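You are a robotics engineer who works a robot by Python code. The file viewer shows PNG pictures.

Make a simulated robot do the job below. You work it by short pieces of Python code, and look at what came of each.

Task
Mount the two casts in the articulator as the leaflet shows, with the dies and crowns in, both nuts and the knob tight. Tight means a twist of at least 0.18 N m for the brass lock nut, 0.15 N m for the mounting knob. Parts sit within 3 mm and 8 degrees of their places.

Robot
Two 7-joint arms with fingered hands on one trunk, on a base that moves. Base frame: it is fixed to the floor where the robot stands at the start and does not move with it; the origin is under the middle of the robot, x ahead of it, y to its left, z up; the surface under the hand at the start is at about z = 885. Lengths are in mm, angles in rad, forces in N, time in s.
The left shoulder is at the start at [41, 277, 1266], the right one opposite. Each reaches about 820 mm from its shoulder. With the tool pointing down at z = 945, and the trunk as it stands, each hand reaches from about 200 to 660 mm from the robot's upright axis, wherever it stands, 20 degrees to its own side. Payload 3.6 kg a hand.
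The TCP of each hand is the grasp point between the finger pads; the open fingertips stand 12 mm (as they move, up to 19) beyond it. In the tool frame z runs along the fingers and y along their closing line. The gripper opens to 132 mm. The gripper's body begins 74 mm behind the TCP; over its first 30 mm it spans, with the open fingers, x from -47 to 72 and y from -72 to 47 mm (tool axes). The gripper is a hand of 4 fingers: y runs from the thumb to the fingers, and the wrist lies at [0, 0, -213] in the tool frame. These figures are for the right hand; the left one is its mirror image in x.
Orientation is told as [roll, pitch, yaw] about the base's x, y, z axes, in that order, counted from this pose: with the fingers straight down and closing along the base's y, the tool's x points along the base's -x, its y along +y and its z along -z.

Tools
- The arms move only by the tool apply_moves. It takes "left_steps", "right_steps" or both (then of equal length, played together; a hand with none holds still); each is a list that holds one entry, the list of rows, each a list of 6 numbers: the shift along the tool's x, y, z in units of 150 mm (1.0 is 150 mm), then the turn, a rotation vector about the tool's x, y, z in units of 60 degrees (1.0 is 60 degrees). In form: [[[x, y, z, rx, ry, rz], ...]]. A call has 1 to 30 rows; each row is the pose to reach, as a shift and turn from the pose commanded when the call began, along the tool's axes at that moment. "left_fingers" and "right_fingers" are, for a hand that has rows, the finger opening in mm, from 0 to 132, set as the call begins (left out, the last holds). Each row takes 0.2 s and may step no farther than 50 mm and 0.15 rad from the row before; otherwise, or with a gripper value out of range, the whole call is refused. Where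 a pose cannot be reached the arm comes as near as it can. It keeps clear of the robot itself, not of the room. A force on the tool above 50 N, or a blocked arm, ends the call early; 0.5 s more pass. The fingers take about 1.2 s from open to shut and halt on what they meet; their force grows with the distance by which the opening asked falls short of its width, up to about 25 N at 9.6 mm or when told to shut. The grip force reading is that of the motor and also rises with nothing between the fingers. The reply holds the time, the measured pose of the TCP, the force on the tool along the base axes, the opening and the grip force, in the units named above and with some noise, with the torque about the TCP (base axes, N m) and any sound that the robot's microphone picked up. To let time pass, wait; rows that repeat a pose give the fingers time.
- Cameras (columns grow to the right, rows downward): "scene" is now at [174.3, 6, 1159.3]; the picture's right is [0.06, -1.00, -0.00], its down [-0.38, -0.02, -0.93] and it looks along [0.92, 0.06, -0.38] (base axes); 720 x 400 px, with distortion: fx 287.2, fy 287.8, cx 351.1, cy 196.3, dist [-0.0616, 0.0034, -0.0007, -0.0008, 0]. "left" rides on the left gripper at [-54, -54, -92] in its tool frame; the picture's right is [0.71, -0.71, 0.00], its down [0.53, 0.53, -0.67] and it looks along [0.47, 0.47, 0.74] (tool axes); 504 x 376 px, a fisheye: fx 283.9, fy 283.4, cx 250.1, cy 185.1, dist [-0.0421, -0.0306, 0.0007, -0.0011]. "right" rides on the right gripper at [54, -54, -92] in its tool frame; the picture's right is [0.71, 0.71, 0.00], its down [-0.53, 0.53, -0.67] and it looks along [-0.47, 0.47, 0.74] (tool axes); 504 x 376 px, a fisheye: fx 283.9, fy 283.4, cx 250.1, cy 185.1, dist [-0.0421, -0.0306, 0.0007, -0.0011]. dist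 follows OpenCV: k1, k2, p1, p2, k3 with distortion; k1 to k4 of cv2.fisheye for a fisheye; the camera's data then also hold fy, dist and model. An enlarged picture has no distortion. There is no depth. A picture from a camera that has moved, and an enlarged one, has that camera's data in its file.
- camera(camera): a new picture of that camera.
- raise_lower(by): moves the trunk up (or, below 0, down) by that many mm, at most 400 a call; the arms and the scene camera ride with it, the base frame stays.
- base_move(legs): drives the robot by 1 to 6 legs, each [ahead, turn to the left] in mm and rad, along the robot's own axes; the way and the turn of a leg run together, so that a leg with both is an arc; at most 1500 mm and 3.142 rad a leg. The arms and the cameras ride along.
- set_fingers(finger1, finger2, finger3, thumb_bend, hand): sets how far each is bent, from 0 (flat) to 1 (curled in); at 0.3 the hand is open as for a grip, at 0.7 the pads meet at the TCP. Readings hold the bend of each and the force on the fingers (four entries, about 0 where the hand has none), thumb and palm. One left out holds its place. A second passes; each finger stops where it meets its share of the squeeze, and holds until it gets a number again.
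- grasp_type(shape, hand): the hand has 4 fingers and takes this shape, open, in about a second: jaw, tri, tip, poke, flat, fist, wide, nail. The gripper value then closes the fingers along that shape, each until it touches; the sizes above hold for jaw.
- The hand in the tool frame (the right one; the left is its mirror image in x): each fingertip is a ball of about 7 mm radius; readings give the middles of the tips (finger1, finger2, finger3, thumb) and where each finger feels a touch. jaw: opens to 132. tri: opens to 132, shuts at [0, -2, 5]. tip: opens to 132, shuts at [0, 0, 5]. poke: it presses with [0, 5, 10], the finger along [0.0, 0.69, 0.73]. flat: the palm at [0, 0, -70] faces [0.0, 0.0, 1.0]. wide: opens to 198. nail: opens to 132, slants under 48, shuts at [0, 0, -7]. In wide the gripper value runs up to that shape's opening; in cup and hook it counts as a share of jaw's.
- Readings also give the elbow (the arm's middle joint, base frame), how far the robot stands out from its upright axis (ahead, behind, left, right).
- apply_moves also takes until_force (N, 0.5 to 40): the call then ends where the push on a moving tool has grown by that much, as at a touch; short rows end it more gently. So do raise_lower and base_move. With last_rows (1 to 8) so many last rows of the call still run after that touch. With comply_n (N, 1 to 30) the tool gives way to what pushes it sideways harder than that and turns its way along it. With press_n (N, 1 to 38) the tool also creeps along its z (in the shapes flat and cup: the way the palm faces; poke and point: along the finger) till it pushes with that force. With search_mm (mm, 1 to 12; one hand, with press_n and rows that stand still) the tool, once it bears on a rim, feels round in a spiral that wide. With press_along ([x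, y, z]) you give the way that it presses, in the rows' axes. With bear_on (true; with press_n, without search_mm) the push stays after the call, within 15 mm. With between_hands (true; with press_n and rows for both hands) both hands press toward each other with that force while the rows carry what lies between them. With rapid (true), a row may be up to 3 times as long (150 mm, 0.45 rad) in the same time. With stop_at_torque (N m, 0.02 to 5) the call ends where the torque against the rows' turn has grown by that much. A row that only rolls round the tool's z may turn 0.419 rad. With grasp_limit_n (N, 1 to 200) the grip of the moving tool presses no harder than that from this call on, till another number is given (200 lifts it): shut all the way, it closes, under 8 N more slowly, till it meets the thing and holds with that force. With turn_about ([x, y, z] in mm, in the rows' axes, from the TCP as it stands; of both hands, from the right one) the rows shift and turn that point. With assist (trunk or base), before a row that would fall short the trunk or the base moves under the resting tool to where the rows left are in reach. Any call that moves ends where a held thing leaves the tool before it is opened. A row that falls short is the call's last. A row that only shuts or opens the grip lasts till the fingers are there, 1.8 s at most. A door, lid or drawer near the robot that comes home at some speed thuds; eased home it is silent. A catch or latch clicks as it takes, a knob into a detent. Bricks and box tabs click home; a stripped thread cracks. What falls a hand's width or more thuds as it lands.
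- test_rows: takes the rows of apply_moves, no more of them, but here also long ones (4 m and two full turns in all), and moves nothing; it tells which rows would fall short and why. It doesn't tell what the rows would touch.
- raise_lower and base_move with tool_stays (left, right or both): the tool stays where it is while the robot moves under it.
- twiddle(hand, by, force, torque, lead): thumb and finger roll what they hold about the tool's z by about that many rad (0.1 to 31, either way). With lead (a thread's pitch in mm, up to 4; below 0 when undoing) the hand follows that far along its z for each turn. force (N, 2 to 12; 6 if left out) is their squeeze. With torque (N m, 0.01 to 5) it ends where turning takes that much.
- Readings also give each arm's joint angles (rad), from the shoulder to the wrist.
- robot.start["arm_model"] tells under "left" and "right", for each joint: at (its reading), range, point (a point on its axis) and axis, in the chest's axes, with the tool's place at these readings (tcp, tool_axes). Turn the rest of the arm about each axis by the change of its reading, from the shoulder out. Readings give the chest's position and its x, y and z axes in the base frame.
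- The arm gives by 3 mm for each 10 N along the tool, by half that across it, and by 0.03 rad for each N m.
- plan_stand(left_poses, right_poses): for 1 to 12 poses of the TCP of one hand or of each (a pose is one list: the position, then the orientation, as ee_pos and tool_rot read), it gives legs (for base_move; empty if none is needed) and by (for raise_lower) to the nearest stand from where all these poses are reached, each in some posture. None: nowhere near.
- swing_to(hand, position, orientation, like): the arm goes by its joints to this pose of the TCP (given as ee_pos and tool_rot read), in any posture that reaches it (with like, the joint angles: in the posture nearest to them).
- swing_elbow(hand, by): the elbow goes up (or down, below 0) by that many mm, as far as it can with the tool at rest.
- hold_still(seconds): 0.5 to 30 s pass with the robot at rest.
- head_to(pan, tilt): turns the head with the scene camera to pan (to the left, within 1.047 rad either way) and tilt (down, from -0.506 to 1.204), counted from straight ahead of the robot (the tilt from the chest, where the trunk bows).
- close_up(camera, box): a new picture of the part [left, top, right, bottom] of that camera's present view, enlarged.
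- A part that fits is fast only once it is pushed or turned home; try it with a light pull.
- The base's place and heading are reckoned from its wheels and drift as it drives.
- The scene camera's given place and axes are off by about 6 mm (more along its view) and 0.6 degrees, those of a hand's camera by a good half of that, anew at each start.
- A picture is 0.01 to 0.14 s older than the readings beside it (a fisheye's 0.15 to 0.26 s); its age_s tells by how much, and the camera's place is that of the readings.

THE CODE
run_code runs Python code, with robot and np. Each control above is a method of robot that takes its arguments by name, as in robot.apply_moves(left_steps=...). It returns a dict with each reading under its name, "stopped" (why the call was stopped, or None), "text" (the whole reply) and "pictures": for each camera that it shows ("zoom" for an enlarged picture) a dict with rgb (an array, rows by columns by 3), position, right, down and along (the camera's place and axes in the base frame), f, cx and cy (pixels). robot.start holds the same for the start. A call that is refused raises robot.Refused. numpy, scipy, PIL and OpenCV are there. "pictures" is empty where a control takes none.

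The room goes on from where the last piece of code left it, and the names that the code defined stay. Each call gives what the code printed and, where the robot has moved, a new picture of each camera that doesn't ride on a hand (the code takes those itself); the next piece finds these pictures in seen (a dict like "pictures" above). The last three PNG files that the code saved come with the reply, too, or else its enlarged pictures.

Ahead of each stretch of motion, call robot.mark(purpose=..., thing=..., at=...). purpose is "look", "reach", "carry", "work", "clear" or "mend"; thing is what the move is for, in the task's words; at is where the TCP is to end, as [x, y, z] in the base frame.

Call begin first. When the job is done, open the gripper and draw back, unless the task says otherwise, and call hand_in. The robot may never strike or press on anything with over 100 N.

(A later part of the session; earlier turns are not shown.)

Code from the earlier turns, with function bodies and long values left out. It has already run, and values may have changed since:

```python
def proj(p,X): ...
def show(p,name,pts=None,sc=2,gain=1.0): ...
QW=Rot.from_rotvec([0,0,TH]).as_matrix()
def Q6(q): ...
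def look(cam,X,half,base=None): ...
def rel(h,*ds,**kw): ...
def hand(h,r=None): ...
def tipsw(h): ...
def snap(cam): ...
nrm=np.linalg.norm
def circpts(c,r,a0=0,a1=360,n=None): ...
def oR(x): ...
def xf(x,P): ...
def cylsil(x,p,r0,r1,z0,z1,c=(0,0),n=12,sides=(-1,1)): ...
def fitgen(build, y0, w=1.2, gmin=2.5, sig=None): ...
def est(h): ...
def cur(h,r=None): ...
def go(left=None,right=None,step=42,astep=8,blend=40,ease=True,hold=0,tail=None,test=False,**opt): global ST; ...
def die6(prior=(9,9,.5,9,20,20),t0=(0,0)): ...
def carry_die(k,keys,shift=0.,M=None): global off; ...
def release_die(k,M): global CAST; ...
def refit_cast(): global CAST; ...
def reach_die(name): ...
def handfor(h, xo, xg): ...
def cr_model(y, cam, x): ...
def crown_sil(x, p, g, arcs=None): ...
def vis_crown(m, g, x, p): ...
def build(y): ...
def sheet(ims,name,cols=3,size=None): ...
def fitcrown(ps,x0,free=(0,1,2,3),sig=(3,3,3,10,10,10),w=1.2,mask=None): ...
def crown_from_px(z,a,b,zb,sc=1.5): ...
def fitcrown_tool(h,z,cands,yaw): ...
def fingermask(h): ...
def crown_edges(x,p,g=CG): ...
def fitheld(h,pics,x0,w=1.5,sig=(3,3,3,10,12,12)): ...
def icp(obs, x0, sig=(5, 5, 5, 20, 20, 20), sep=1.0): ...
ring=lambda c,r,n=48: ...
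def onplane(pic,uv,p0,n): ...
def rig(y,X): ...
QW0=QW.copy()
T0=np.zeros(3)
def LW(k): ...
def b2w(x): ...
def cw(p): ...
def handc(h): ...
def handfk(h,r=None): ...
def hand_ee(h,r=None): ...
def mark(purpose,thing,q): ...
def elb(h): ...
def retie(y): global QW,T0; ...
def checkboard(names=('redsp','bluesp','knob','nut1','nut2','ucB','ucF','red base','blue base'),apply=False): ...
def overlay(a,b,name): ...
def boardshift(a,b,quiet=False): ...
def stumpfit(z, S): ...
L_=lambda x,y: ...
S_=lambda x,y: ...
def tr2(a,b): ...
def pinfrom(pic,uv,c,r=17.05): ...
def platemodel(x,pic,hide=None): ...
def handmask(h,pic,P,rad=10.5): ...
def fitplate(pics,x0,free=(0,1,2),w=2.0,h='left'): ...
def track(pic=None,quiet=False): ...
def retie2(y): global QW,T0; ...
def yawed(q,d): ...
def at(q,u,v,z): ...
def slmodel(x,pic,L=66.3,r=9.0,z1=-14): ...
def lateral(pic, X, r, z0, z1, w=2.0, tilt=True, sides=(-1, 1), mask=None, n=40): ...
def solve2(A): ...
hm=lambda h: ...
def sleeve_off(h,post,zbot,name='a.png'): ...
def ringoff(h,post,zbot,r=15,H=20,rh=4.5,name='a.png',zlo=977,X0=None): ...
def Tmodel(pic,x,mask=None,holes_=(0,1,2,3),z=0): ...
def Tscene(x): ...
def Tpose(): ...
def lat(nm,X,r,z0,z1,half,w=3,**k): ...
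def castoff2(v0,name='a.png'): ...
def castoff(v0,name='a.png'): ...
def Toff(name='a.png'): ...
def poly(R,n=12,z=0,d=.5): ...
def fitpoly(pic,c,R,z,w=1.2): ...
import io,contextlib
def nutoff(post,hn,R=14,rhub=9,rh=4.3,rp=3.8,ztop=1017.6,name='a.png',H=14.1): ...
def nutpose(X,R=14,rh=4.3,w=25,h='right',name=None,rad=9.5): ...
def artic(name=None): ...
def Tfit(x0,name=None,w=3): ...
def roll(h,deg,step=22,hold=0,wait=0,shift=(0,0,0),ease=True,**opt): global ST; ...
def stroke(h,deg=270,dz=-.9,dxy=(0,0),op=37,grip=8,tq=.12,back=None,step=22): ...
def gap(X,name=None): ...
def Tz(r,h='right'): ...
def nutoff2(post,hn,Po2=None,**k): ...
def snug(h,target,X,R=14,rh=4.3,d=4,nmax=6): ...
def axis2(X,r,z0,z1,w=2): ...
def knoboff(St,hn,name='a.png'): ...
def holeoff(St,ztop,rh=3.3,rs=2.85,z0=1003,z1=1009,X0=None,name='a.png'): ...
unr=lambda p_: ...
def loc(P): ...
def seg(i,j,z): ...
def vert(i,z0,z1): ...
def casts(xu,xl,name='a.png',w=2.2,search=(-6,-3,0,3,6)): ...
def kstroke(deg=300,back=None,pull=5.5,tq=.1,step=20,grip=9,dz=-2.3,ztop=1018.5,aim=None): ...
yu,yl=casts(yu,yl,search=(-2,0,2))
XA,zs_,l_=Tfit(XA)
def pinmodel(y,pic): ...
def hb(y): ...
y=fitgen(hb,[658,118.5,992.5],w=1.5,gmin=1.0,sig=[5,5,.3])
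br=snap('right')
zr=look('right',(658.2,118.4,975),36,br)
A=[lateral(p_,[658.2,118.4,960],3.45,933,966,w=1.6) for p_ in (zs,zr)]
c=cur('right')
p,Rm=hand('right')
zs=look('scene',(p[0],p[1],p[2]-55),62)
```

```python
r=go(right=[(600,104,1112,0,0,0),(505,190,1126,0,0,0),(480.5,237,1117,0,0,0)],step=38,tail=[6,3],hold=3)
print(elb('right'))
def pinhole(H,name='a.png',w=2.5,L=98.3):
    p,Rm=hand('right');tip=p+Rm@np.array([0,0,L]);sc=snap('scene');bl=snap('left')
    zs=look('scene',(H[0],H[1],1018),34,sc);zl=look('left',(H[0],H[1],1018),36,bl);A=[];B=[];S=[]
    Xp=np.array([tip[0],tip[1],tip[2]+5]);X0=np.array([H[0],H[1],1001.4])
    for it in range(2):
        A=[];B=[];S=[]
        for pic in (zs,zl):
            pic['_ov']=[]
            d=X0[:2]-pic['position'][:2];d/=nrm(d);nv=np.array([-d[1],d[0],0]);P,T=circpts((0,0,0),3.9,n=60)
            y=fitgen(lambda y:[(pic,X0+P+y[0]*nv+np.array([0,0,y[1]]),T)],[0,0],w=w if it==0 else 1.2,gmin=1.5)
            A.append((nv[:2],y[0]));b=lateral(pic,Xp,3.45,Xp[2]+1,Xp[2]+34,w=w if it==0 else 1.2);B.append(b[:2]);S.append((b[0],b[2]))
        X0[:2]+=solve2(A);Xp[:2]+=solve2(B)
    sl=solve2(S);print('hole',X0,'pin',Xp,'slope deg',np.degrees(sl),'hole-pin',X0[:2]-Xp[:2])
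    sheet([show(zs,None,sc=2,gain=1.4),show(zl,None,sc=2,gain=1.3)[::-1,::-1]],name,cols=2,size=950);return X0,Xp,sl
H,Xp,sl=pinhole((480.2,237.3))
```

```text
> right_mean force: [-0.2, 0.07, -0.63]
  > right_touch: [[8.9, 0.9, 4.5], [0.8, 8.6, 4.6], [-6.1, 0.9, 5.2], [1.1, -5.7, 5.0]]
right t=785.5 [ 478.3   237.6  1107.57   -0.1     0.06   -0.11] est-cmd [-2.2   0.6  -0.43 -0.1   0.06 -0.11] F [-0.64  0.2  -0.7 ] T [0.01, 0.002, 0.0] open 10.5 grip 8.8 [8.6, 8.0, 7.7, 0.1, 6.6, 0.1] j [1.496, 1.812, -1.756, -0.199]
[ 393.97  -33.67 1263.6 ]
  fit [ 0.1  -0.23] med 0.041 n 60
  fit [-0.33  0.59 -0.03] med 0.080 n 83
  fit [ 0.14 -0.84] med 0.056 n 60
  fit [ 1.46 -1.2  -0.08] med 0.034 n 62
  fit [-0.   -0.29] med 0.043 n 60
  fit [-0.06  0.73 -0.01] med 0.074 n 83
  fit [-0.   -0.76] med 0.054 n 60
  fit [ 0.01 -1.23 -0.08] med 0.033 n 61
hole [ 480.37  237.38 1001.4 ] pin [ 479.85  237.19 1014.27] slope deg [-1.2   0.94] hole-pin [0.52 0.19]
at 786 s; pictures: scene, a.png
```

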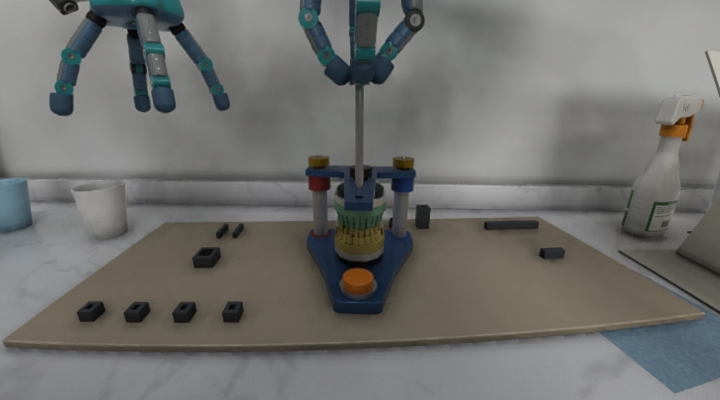

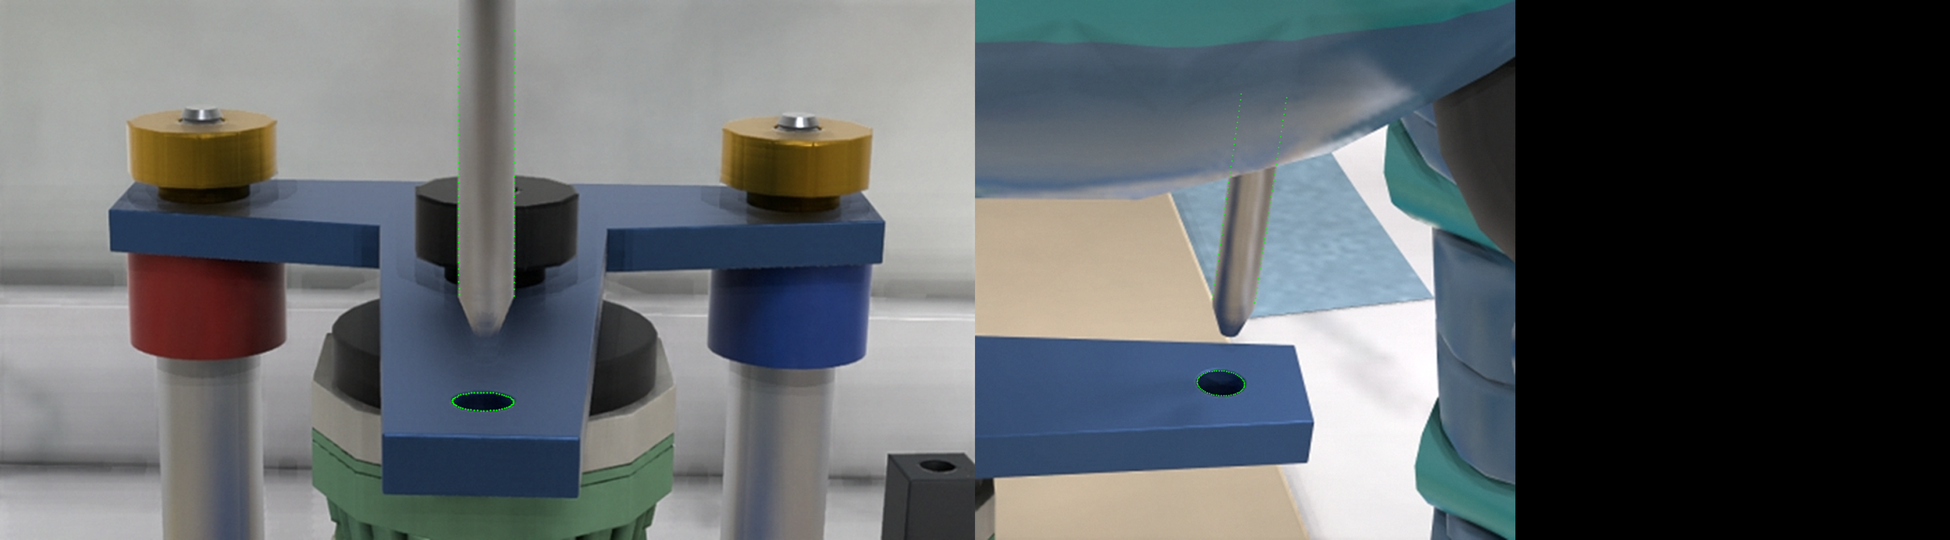

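```python
up=oR(Q6((0,0,0,0,1,0)))@[0,0,1];up2=oR(Q6((0,0,0,0,0,1)))@[0,0,1];print(up,up2)
M=np.c_[up[:2],up2[:2]];t=np.linalg.solve(M,sl);print(t)
xo=Q6((Xp[0],Xp[1],Xp[2],0,t[0],t[1]));xg=Q6((H[0],H[1],Xp[2]-3,0,0,0))
q=handfor('right',xo,xg);e=est('right')-cur('right');print(q,e)
q[:2]-=e[:2]*.7
r=go(right=[q],ease=False,tail=[3,4,5,8,10,10,10,10,8],until_force=4)
p,Rm=hand('right');zs=look('scene',(H[0],H[1],975),62);zl=look('left',(H[0],H[1],970),62)
A=[lateral(p_,[H[0],H[1],985],3.45,p[2]-98.3+7,988,w=2.5) for p_ in (zs,zl)];print(A)
sheet([show(zs,None,sc=2,gain=1.4),show(zl,None,sc=2,gain=1.3)[::-1,::-1]],'a.png',cols=2,size=950)
```

```text
[ 0.   -0.02  1.  ] [0.02 0.   1.  ]
[-0.94 -1.2 ]
[ 480.77  236.26 1104.58   -0.1     1.      1.1 ] [-2.2   0.6  -0.43 -0.1   0.06 -0.11]
  > right_touch: [[8.5, 1.1, 4.9], [1.3, 9.0, 4.6], [-5.9, 1.4, 4.6], [0.6, -6.6, 4.7]]
right t=789.0 [ 481.06  236.13 1036.27   -0.13    1.14    0.84] est-cmd [-1.26  0.29 -0.31 -0.04  0.14 -0.26] F [ 0.86  0.34 -1.1 ] T [0.03, 0.005, 0.03] open 10.8 grip 8.8 [9.5, 8.6, 8.0, 0.0, 6.6, 0.0] j [1.569, 1.728, -1.639, -0.187]
  fit [ 0.29 -0.65  0.09] med 0.038 n 83
  fit [-0.01  0.2  -0.29] med 0.023 n 76
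[(array([0.09, 1.  ]), np.float64(0.2871793309945639), np.float64(-0.013065898304417489)), (array([ 0.96, -0.26]), np.float64(-0.009700822812553902), np.float64(0.003930082509817385))]
at 789 s; pictures: scene, a.png
```

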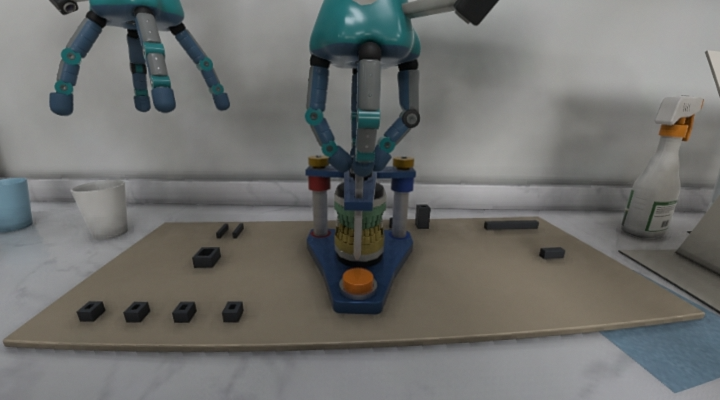

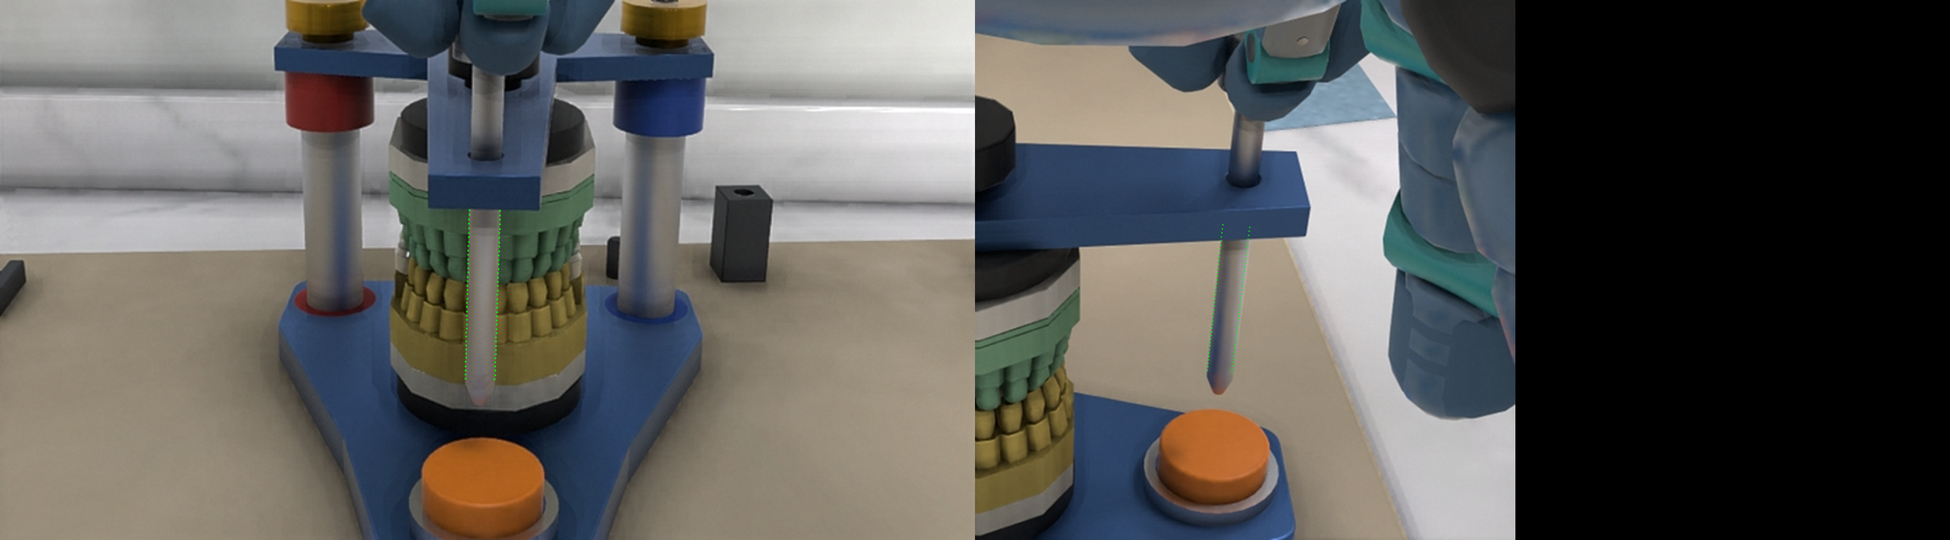

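```python
r=rel('right',(-.2,.5,-5),ease=False,tail=[4,3,2,1.5,1.2,1,1,1],until_force=2.5)
p,Rm=hand('right');zs=look('scene',(H[0],H[1],965),62);zl=look('left',(H[0],H[1],965),62)
A=[lateral(p_,[H[0],H[1],985],3.45,930,986,w=2.5) for p_ in (zs,zl)];print(A)
sheet([show(zs,None,sc=2,gain=1.4),show(zl,None,sc=2,gain=1.3)[::-1,::-1]],'a.png',cols=2,size=950)
```

```text
STOPPED: stopped in row 9 (right hand): the force on the tool changed by as much as was asked; the commanded pose now lies on the row's line, as far along as the tool got
  > right_touch: [[9.3, 1.1, 4.9], [0.8, 8.7, 5.6], [-6.5, 1.1, 4.2], [1.4, -5.5, 4.8]]
right t=791.6 [ 480.66  236.79 1017.88   -0.16    1.2     0.86] est-cmd [-1.46  0.45  1.   -0.06  0.2  -0.23] F [0.48 0.78 0.9 ] T [-0.007, -0.021, 0.02] open 11.0 grip 8.9 [9.7, 9.0, 8.4, 0.0, 7.1, 0.0] j [1.578, 1.698, -1.614, -0.183]
  fit [ 1.09 -0.82  0.1 ] med 0.029 n 83
  fit [-0.63  0.86  0.08] med 0.027 n 80
[(array([0.09, 1.  ]), np.float64(1.0931894043790167), np.float64(-0.016439617960306442)), (array([ 0.96, -0.26]), np.float64(-0.6281187459062458), np.float64(0.01726821080512797))]
at 792 s; pictures: scene, a.png
```

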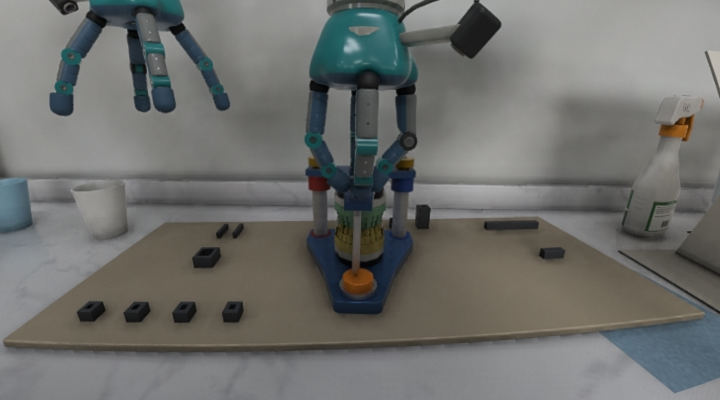

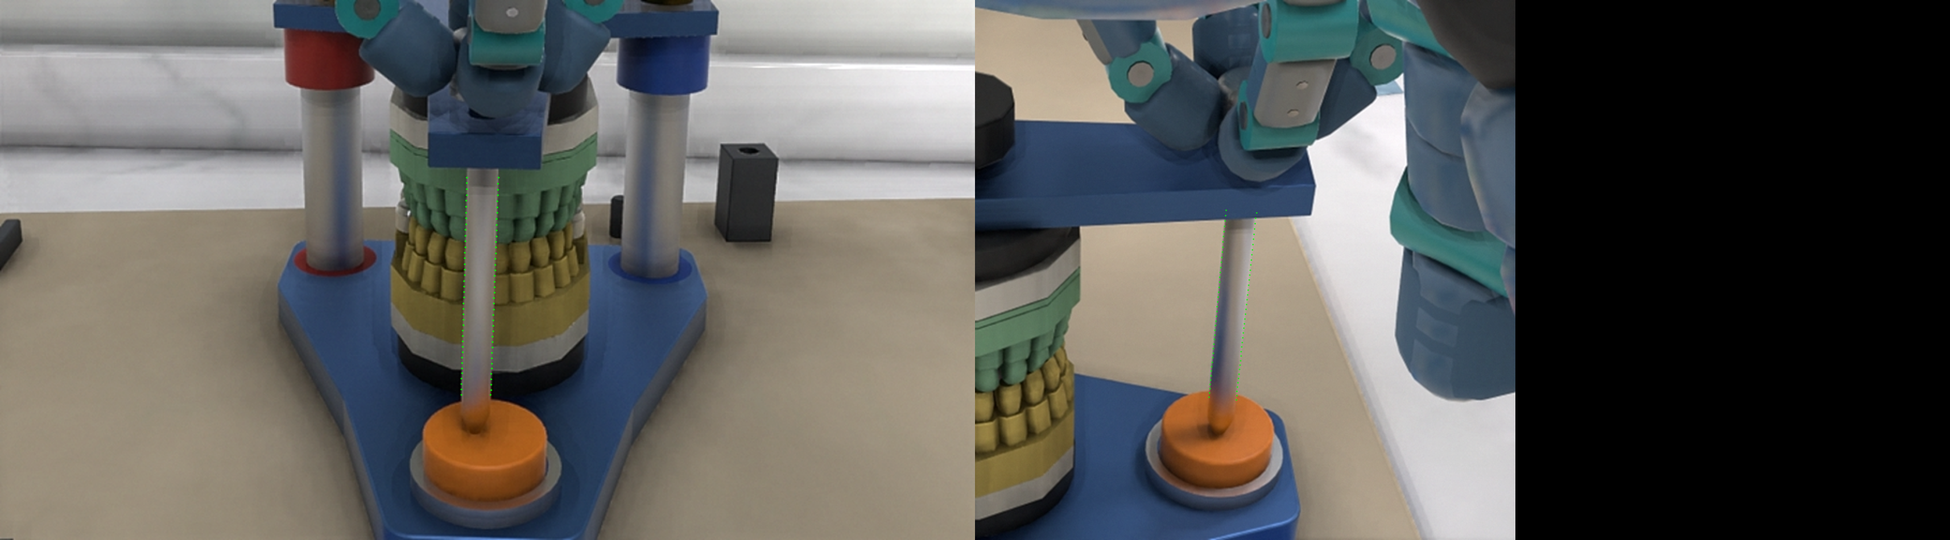

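```python
def pinpuck(name='a.png',zt=921.3,X0=(480.2,237.4)):
    sc=snap('scene');bl=snap('left');zs=look('scene',(X0[0],X0[1],958),52,sc);zl=look('left',(X0[0],X0[1],958),50,bl)
    C=np.array([X0[0],X0[1],zt]);Xp=np.array([X0[0],X0[1],zt])
    with contextlib.redirect_stdout(io.StringIO()):
      for it in range(2):
        A=[];B=[];S=[]
        for pic in (zs,zl):
            pic['_ov']=[]
            a=lateral(pic,C,15,zt-7,zt-1.5,tilt=False,w=2.5 if it==0 else 1.2);A.append(a[:2])
            b=lateral(pic,Xp,3.45,zt+12,984,w=3 if it==0 else 2.2);B.append(b[:2]);S.append((b[0],b[2]))
        C[:2]+=solve2(A);Xp[:2]+=solve2(B)
    sl=solve2(S);print('puck',C,'tip',Xp,'tip-puck',Xp[:2]-C[:2],'slope deg',np.degrees(sl),'at hole',Xp[:2]+sl*76.5)
    sheet([show(zs,None,sc=2,gain=1.4),show(zl,None,sc=2,gain=1.3)[::-1,::-1]],name,cols=2,size=950);return C,Xp,sl
C,Xp,sl=pinpuck()
XB,zs_,l_=Tfit(XA);print(xf(XB,np.array([[-126,0,0.]])))
```

```text
puck [481.19 237.12 921.3 ] tip [479.32 239.66 921.3 ] tip-puck [-1.87  2.54] slope deg [ 0.67 -1.03] at hole [480.22 238.28]
  fit [ 605.71  225.39 1000.86   -5.81   -0.46    0.05] med 0.131 mm n 832
[[ 480.35  238.16 1000.87]]
at 792 s; pictures: a.png
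```

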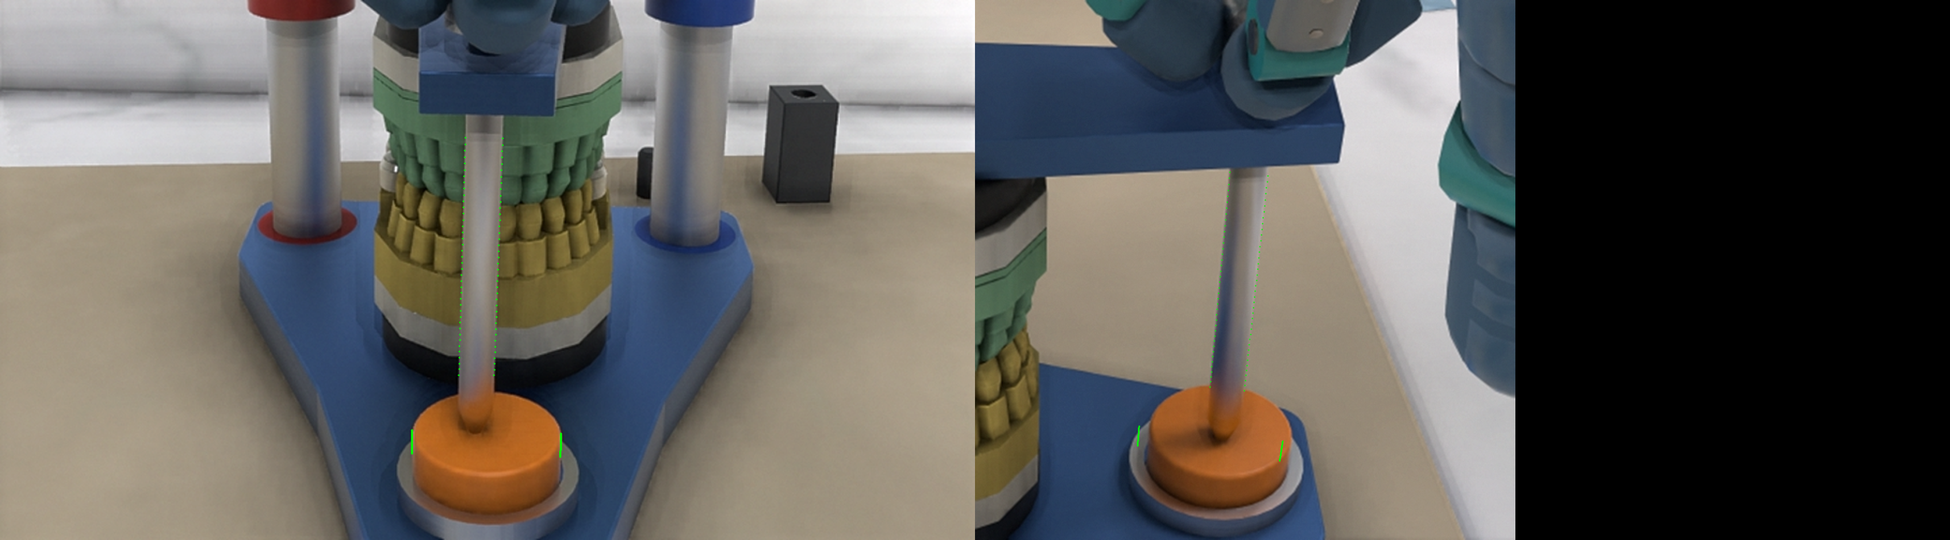

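```python
Hp=np.array([480.22,238.28,997.8])
t0=np.linalg.solve(M,sl);t1=np.linalg.solve(M,np.radians([.35,.35]))
q=handfor('right',Q6((*Hp,0,*t0)),Q6((Hp[0],Hp[1],Hp[2]+2.2,0,*t1)));print(q,cur('right'))
r=go(right=[q],ease=False,hold=3)
C,Xp,sl=pinpuck()
```

```text
[ 480.54  237.28 1020.11   -0.16   -0.18    0.54] [ 480.66  236.79 1017.88   -0.16    1.2     0.86]
  > right_mean force: [-0.06, -0.34, -0.29]
  > right_touch: [[9.2, 0.9, 4.2], [0.9, 8.6, 5.2], [-5.2, 0.6, 5.2], [0.7, -5.6, 4.9]]
right t=792.9 [ 481.7   237.47 1020.6    -0.14   -0.21    0.48] est-cmd [ 1.16  0.19  0.5   0.02 -0.03 -0.07] F [-0.43 -0.47 -0.1 ] T [-0.007, -0.021, -0.01] open 11.0 grip 9.4 [9.6, 8.8, 8.1, 0.0, 6.8, 0.1] j [1.566, 1.698, -1.632, -0.178]
puck [480.95 237.11 921.3 ] tip [479.88 237.8  921.3 ] tip-puck [-1.07  0.69] slope deg [0.43 0.46] at hole [480.46 238.42]
at 793 s; pictures: scene, a.png
```

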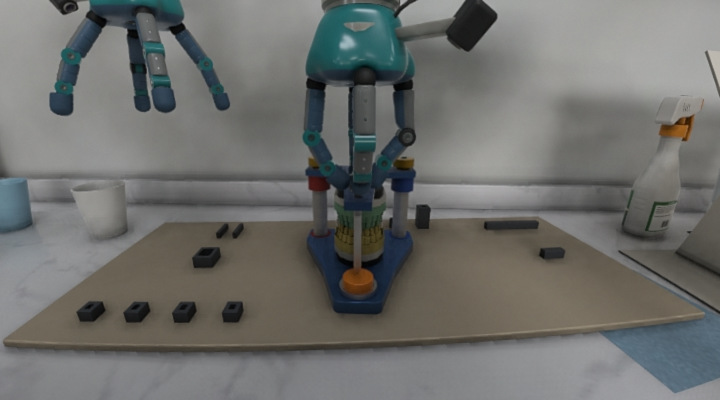

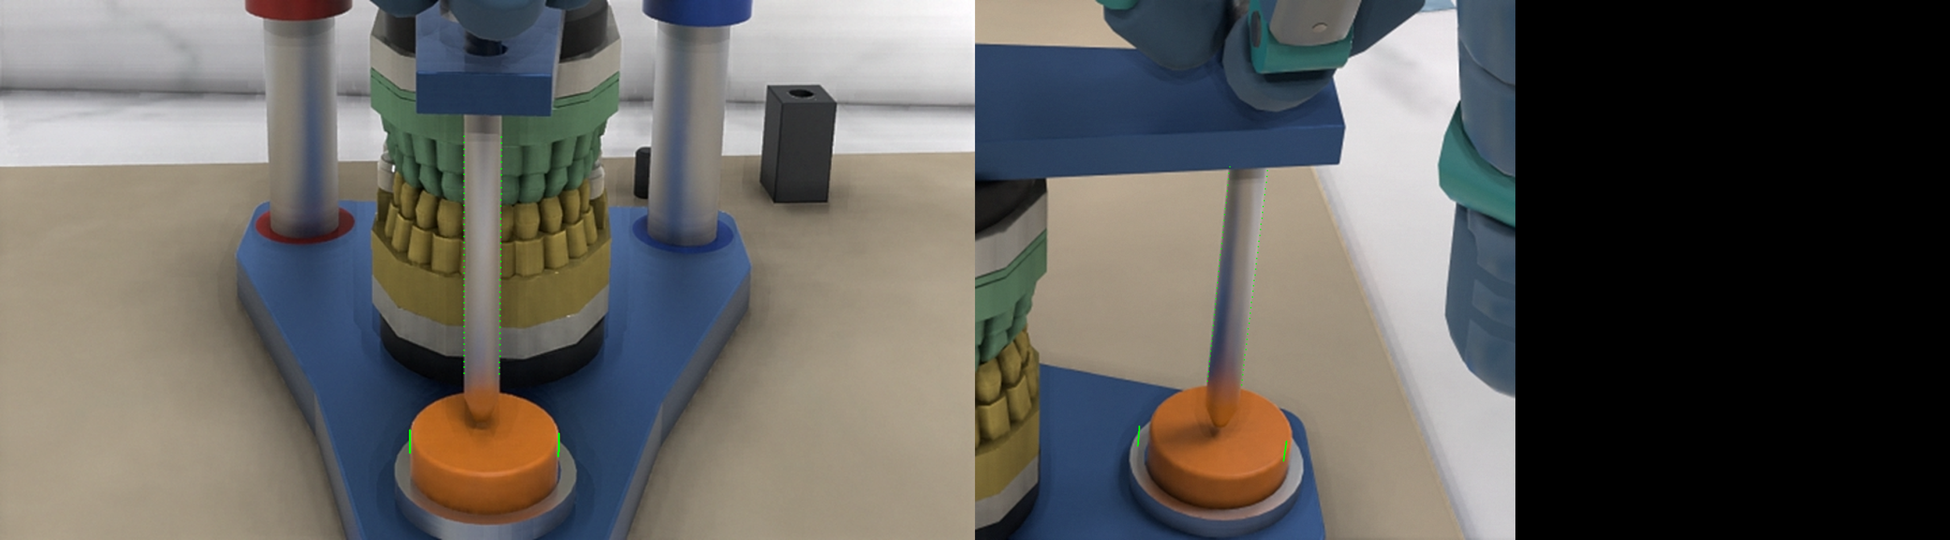

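```python
r=rel('right',(-.5,0,-1.4),ease=False,tail=[.8,.6,.5],hold=1,until_force=2)
C,Xp,sl=pinpuck()
```

```text
> right_touch: [[9.0, 0.7, 4.3], [1.0, 8.9, 5.3], [-5.8, 0.6, 4.3], [1.1, -5.7, 5.3]]
right t=794.4 [ 481.78  237.88 1018.38   -0.14   -0.1     0.54] est-cmd [1.73 0.6  1.57 0.02 0.08 0.  ] F [0.33 0.46 1.1 ] T [-0.008, -0.011, 0.02] open 11.1 grip 8.3 [8.9, 8.8, 7.8, 0.0, 6.9, 0.1] j [1.569, 1.695, -1.628, -0.176]
puck [480.93 237.1  921.3 ] tip [479.42 237.98 921.3 ] tip-puck [-1.51  0.88] slope deg [0.5  0.42] at hole [480.09 238.54]
at 794 s; pictures: scene, a.png
```

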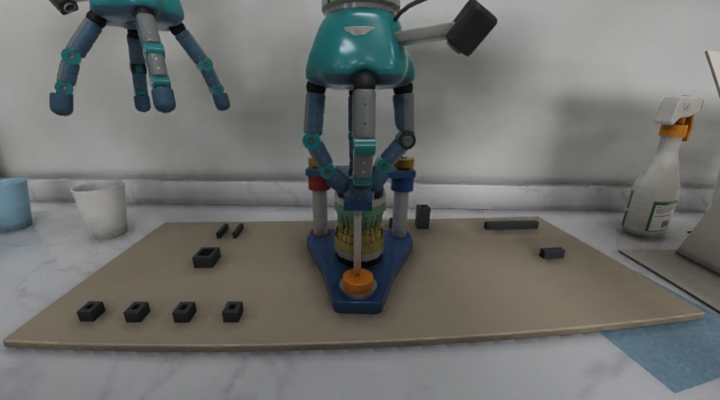

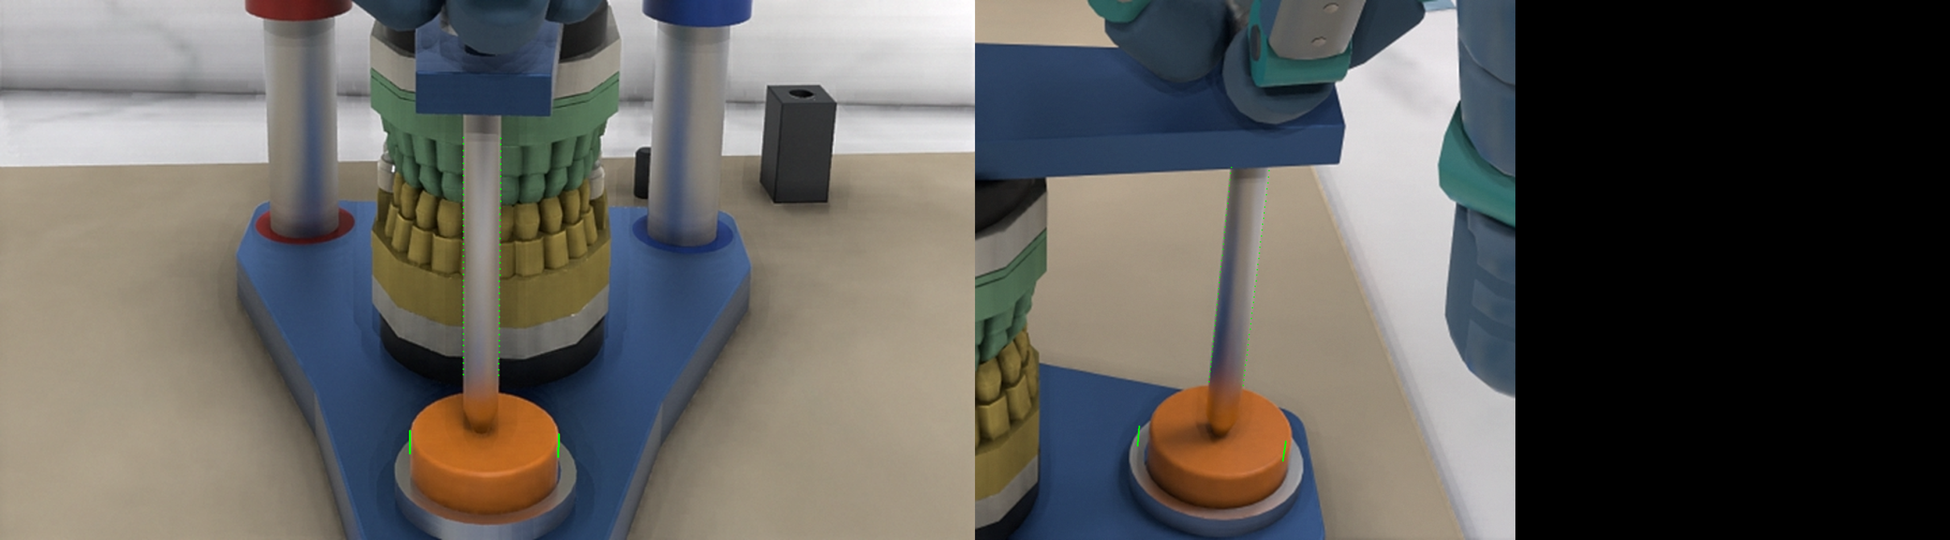

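```python
mark('clear','incisal pin',(462,85,1100))
r=rel('right',(0,0,.6),ease=False,hold=2,right_fingers=42)
c=cur('right')
r=go(right=[at(c,c[0],c[1],1078),(462,85,1100,20,0,0)],blend=30,hold=1,right_fingers=60)
print(elb('right'))
C,Xp,sl=pinpuck('b.png')
yu,yl=casts(yu,yl,search=(-2,0,2))
sc=snap('scene');br=snap('right');bl=snap('left')
sheet([show(look('scene',(540,228,960),85,sc),None,sc=2,gain=1.4),show(look('right',(545,228,960),85,br),None,sc=2,gain=1.3)[::-1,::-1],show(look('left',(545,228,960),85,bl),None,sc=2,gain=1.3)[::-1,::-1],show(br,None,sc=2)],'c.png',cols=2,size=950)
```

```text
> right_mean force: [-0.26, -0.14, 0.01]
right t=796.2 [ 481.82  238.   1018.13   -0.14   -0.08    0.54] est-cmd [1.77 0.72 0.72 0.02 0.1  0.  ] F [ 0.07  0.21 -0.6 ] T [-0.01, -0.002, -0.04] open 43.5 grip 0.1 [0.0, 0.0, 0.1, 0.0, 0.0, 0.0] j [1.569, 1.695, -1.627, -0.176]
right t=798.2 [ 465.06   85.06 1098.7    19.98    0.02    0.24] est-cmd [ 3.06  0.06 -1.3  -0.02  0.02  0.24] F [-0.02  0.81 -0.4 ] T [0.017, 0.023, 0.0] open 60.9 grip 0.1 [0.0, 0.1, 0.0, 0.1, 0.0, 0.0] j [1.85, 1.869, -1.749, -0.67]
[ 350.   -173.24 1256.6 ]
puck [480.94 237.06 921.3 ] tip [478.98 237.93 921.3 ] tip-puck [-1.96  0.87] slope deg [0.71 0.44] at hole [479.92 238.52]
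upper [546.15 230.18 976.75  -3.61  -0.38] q 0.040 plate v 229.59 lower [545.82 230.36 922.69  -7.15  -0.5 ] | upper-lower: fore 0.35 left -0.14 up 54.06 yaw 3.5
at 798 s; pictures: scene, b.png, a.png, c.png
```

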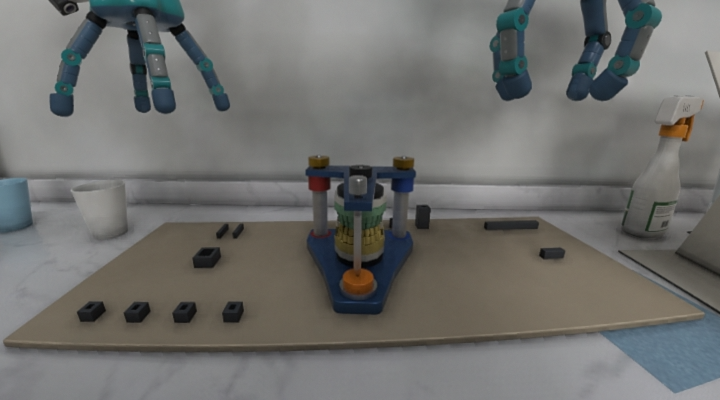

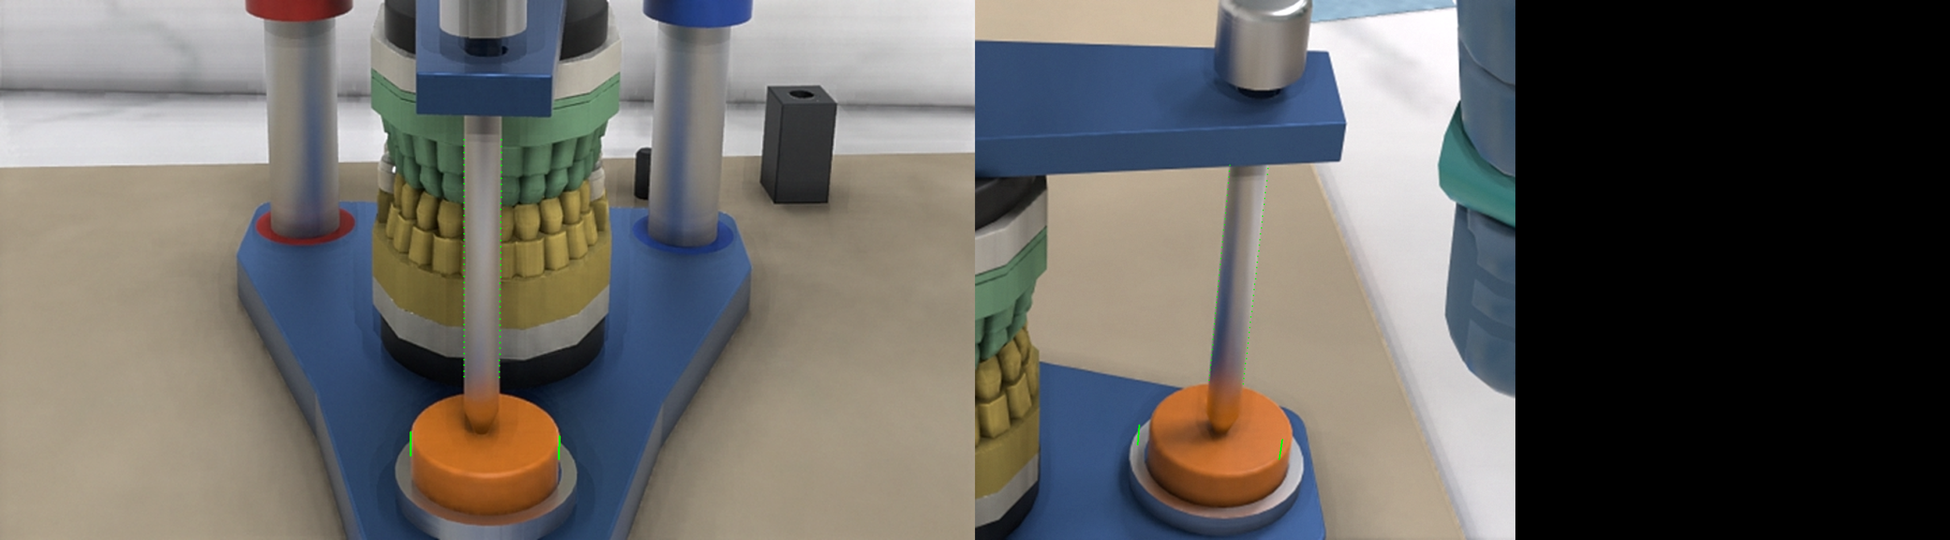

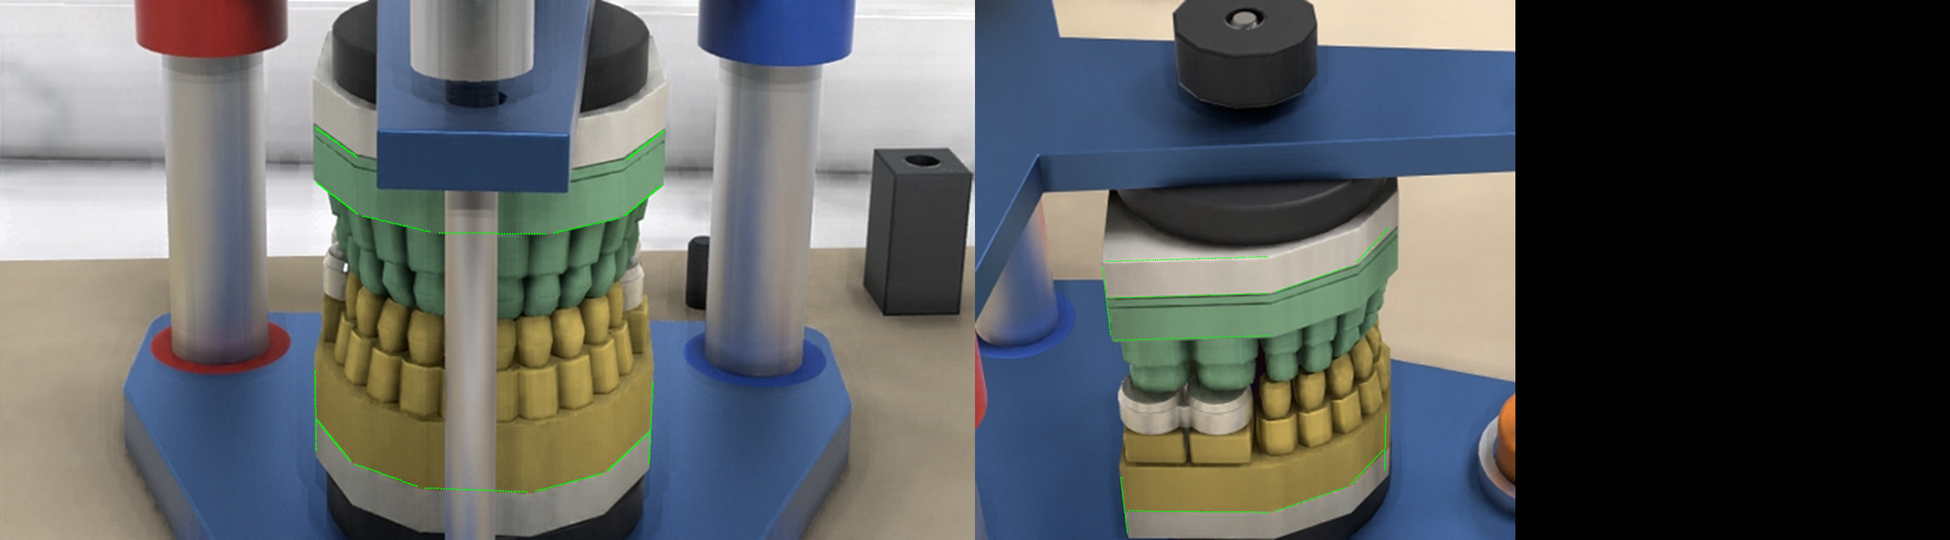

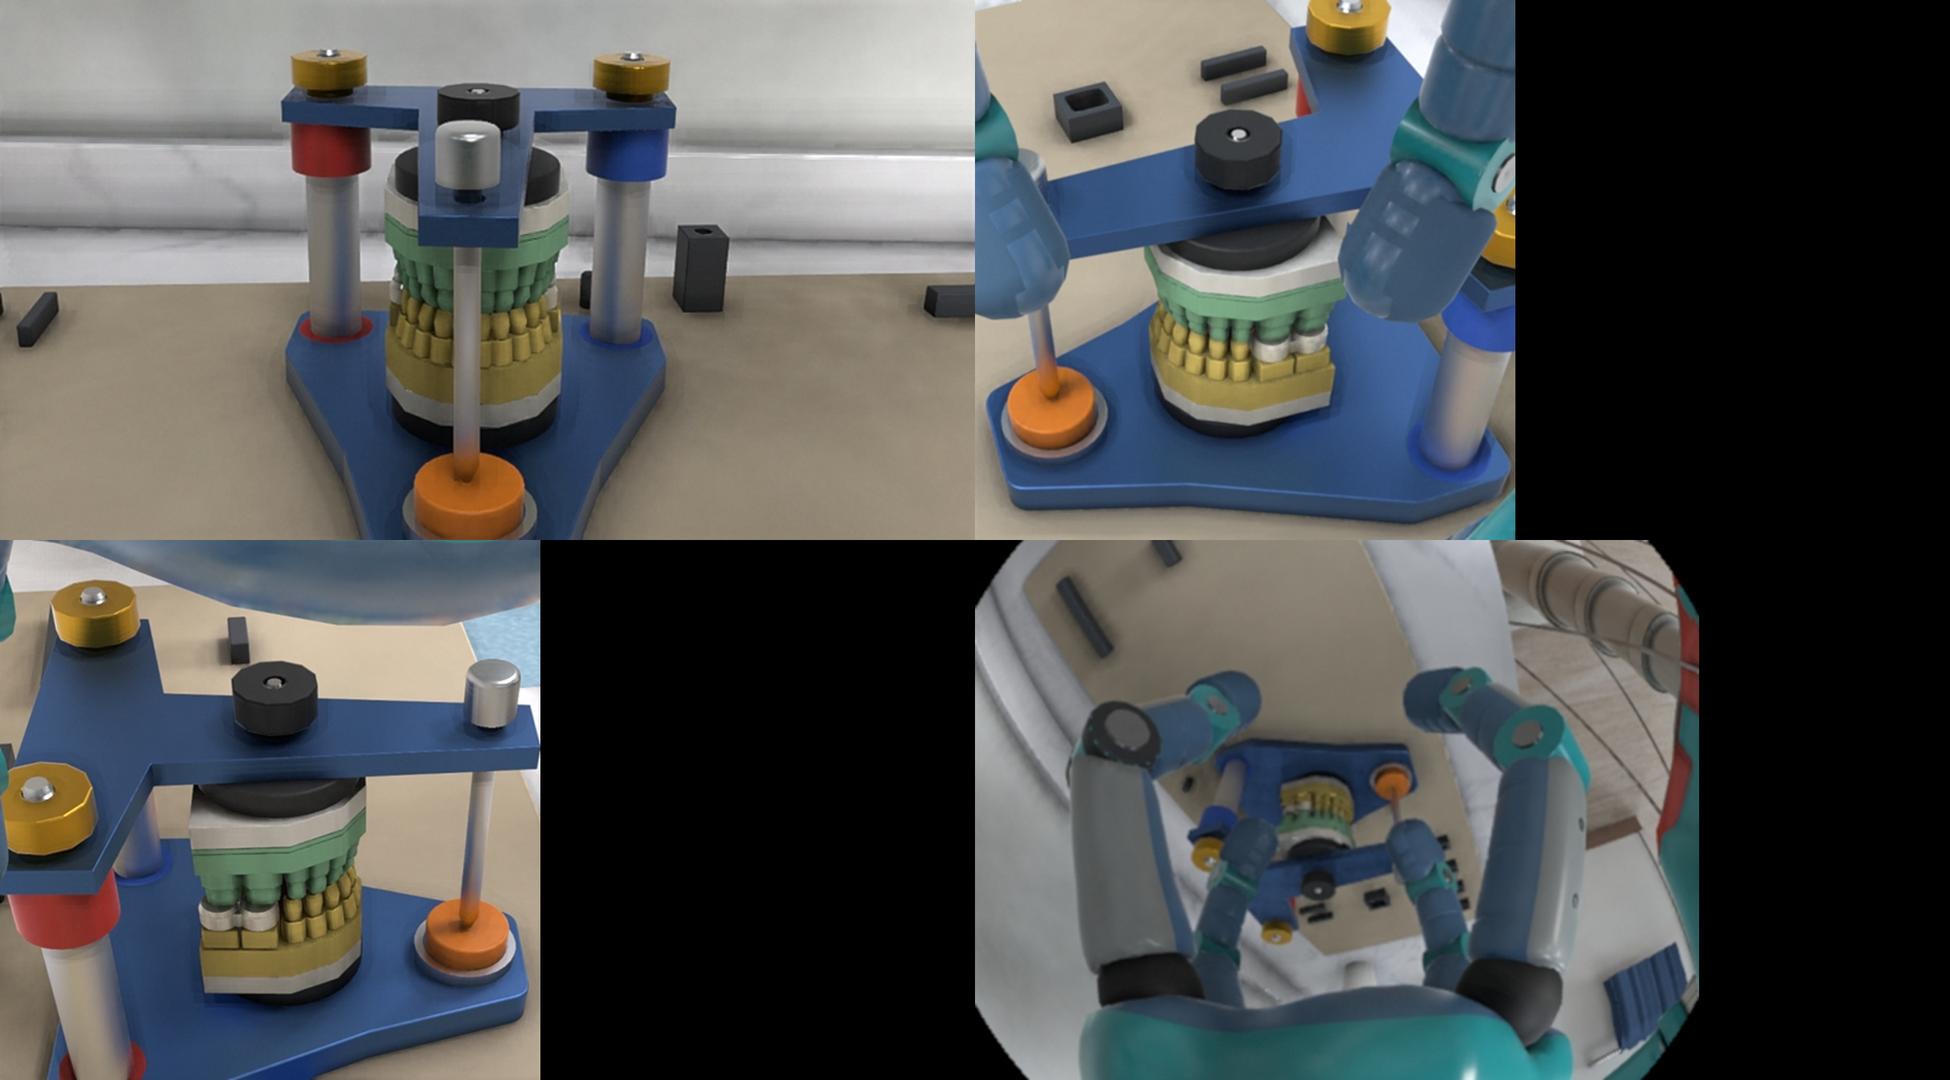

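```python
import os,glob
print(sorted([(f,os.path.getsize(f)) for f in glob.glob('*.png')]))
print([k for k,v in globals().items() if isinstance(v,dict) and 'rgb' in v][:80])
track()
c0=QW0.T@(QW@np.array([yl[0],yl[1],0])+T0)-[533.7,225,0];print('articulator moved',c0[:2])
ims=[show(look('right',(556,205,948),26),None,sc=2,gain=1.3)[::-1,::-1],show(look('left',(560,252,948),26),None,sc=2,gain=1.3)[::-1,::-1],show(robot.start['pictures']['scene'],None,sc=2),show(snap('scene'),None,sc=2)]
sheet(ims,'a.png',cols=2,size=950)
```

```text
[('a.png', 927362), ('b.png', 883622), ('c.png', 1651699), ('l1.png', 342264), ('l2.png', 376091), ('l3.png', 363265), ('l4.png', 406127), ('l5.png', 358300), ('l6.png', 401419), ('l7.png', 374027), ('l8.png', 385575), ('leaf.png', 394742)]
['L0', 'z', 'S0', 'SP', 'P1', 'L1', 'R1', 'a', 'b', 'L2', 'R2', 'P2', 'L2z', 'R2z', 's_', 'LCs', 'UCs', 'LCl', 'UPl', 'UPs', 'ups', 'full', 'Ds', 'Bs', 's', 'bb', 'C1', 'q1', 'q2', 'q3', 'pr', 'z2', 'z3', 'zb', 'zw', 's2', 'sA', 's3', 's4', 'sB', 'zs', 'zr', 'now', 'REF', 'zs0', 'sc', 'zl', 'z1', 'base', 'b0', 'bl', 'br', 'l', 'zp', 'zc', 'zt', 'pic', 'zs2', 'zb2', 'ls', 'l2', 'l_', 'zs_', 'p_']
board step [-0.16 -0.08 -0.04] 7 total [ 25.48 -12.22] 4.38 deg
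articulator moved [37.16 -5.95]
at 798 s; pictures: a.png
```

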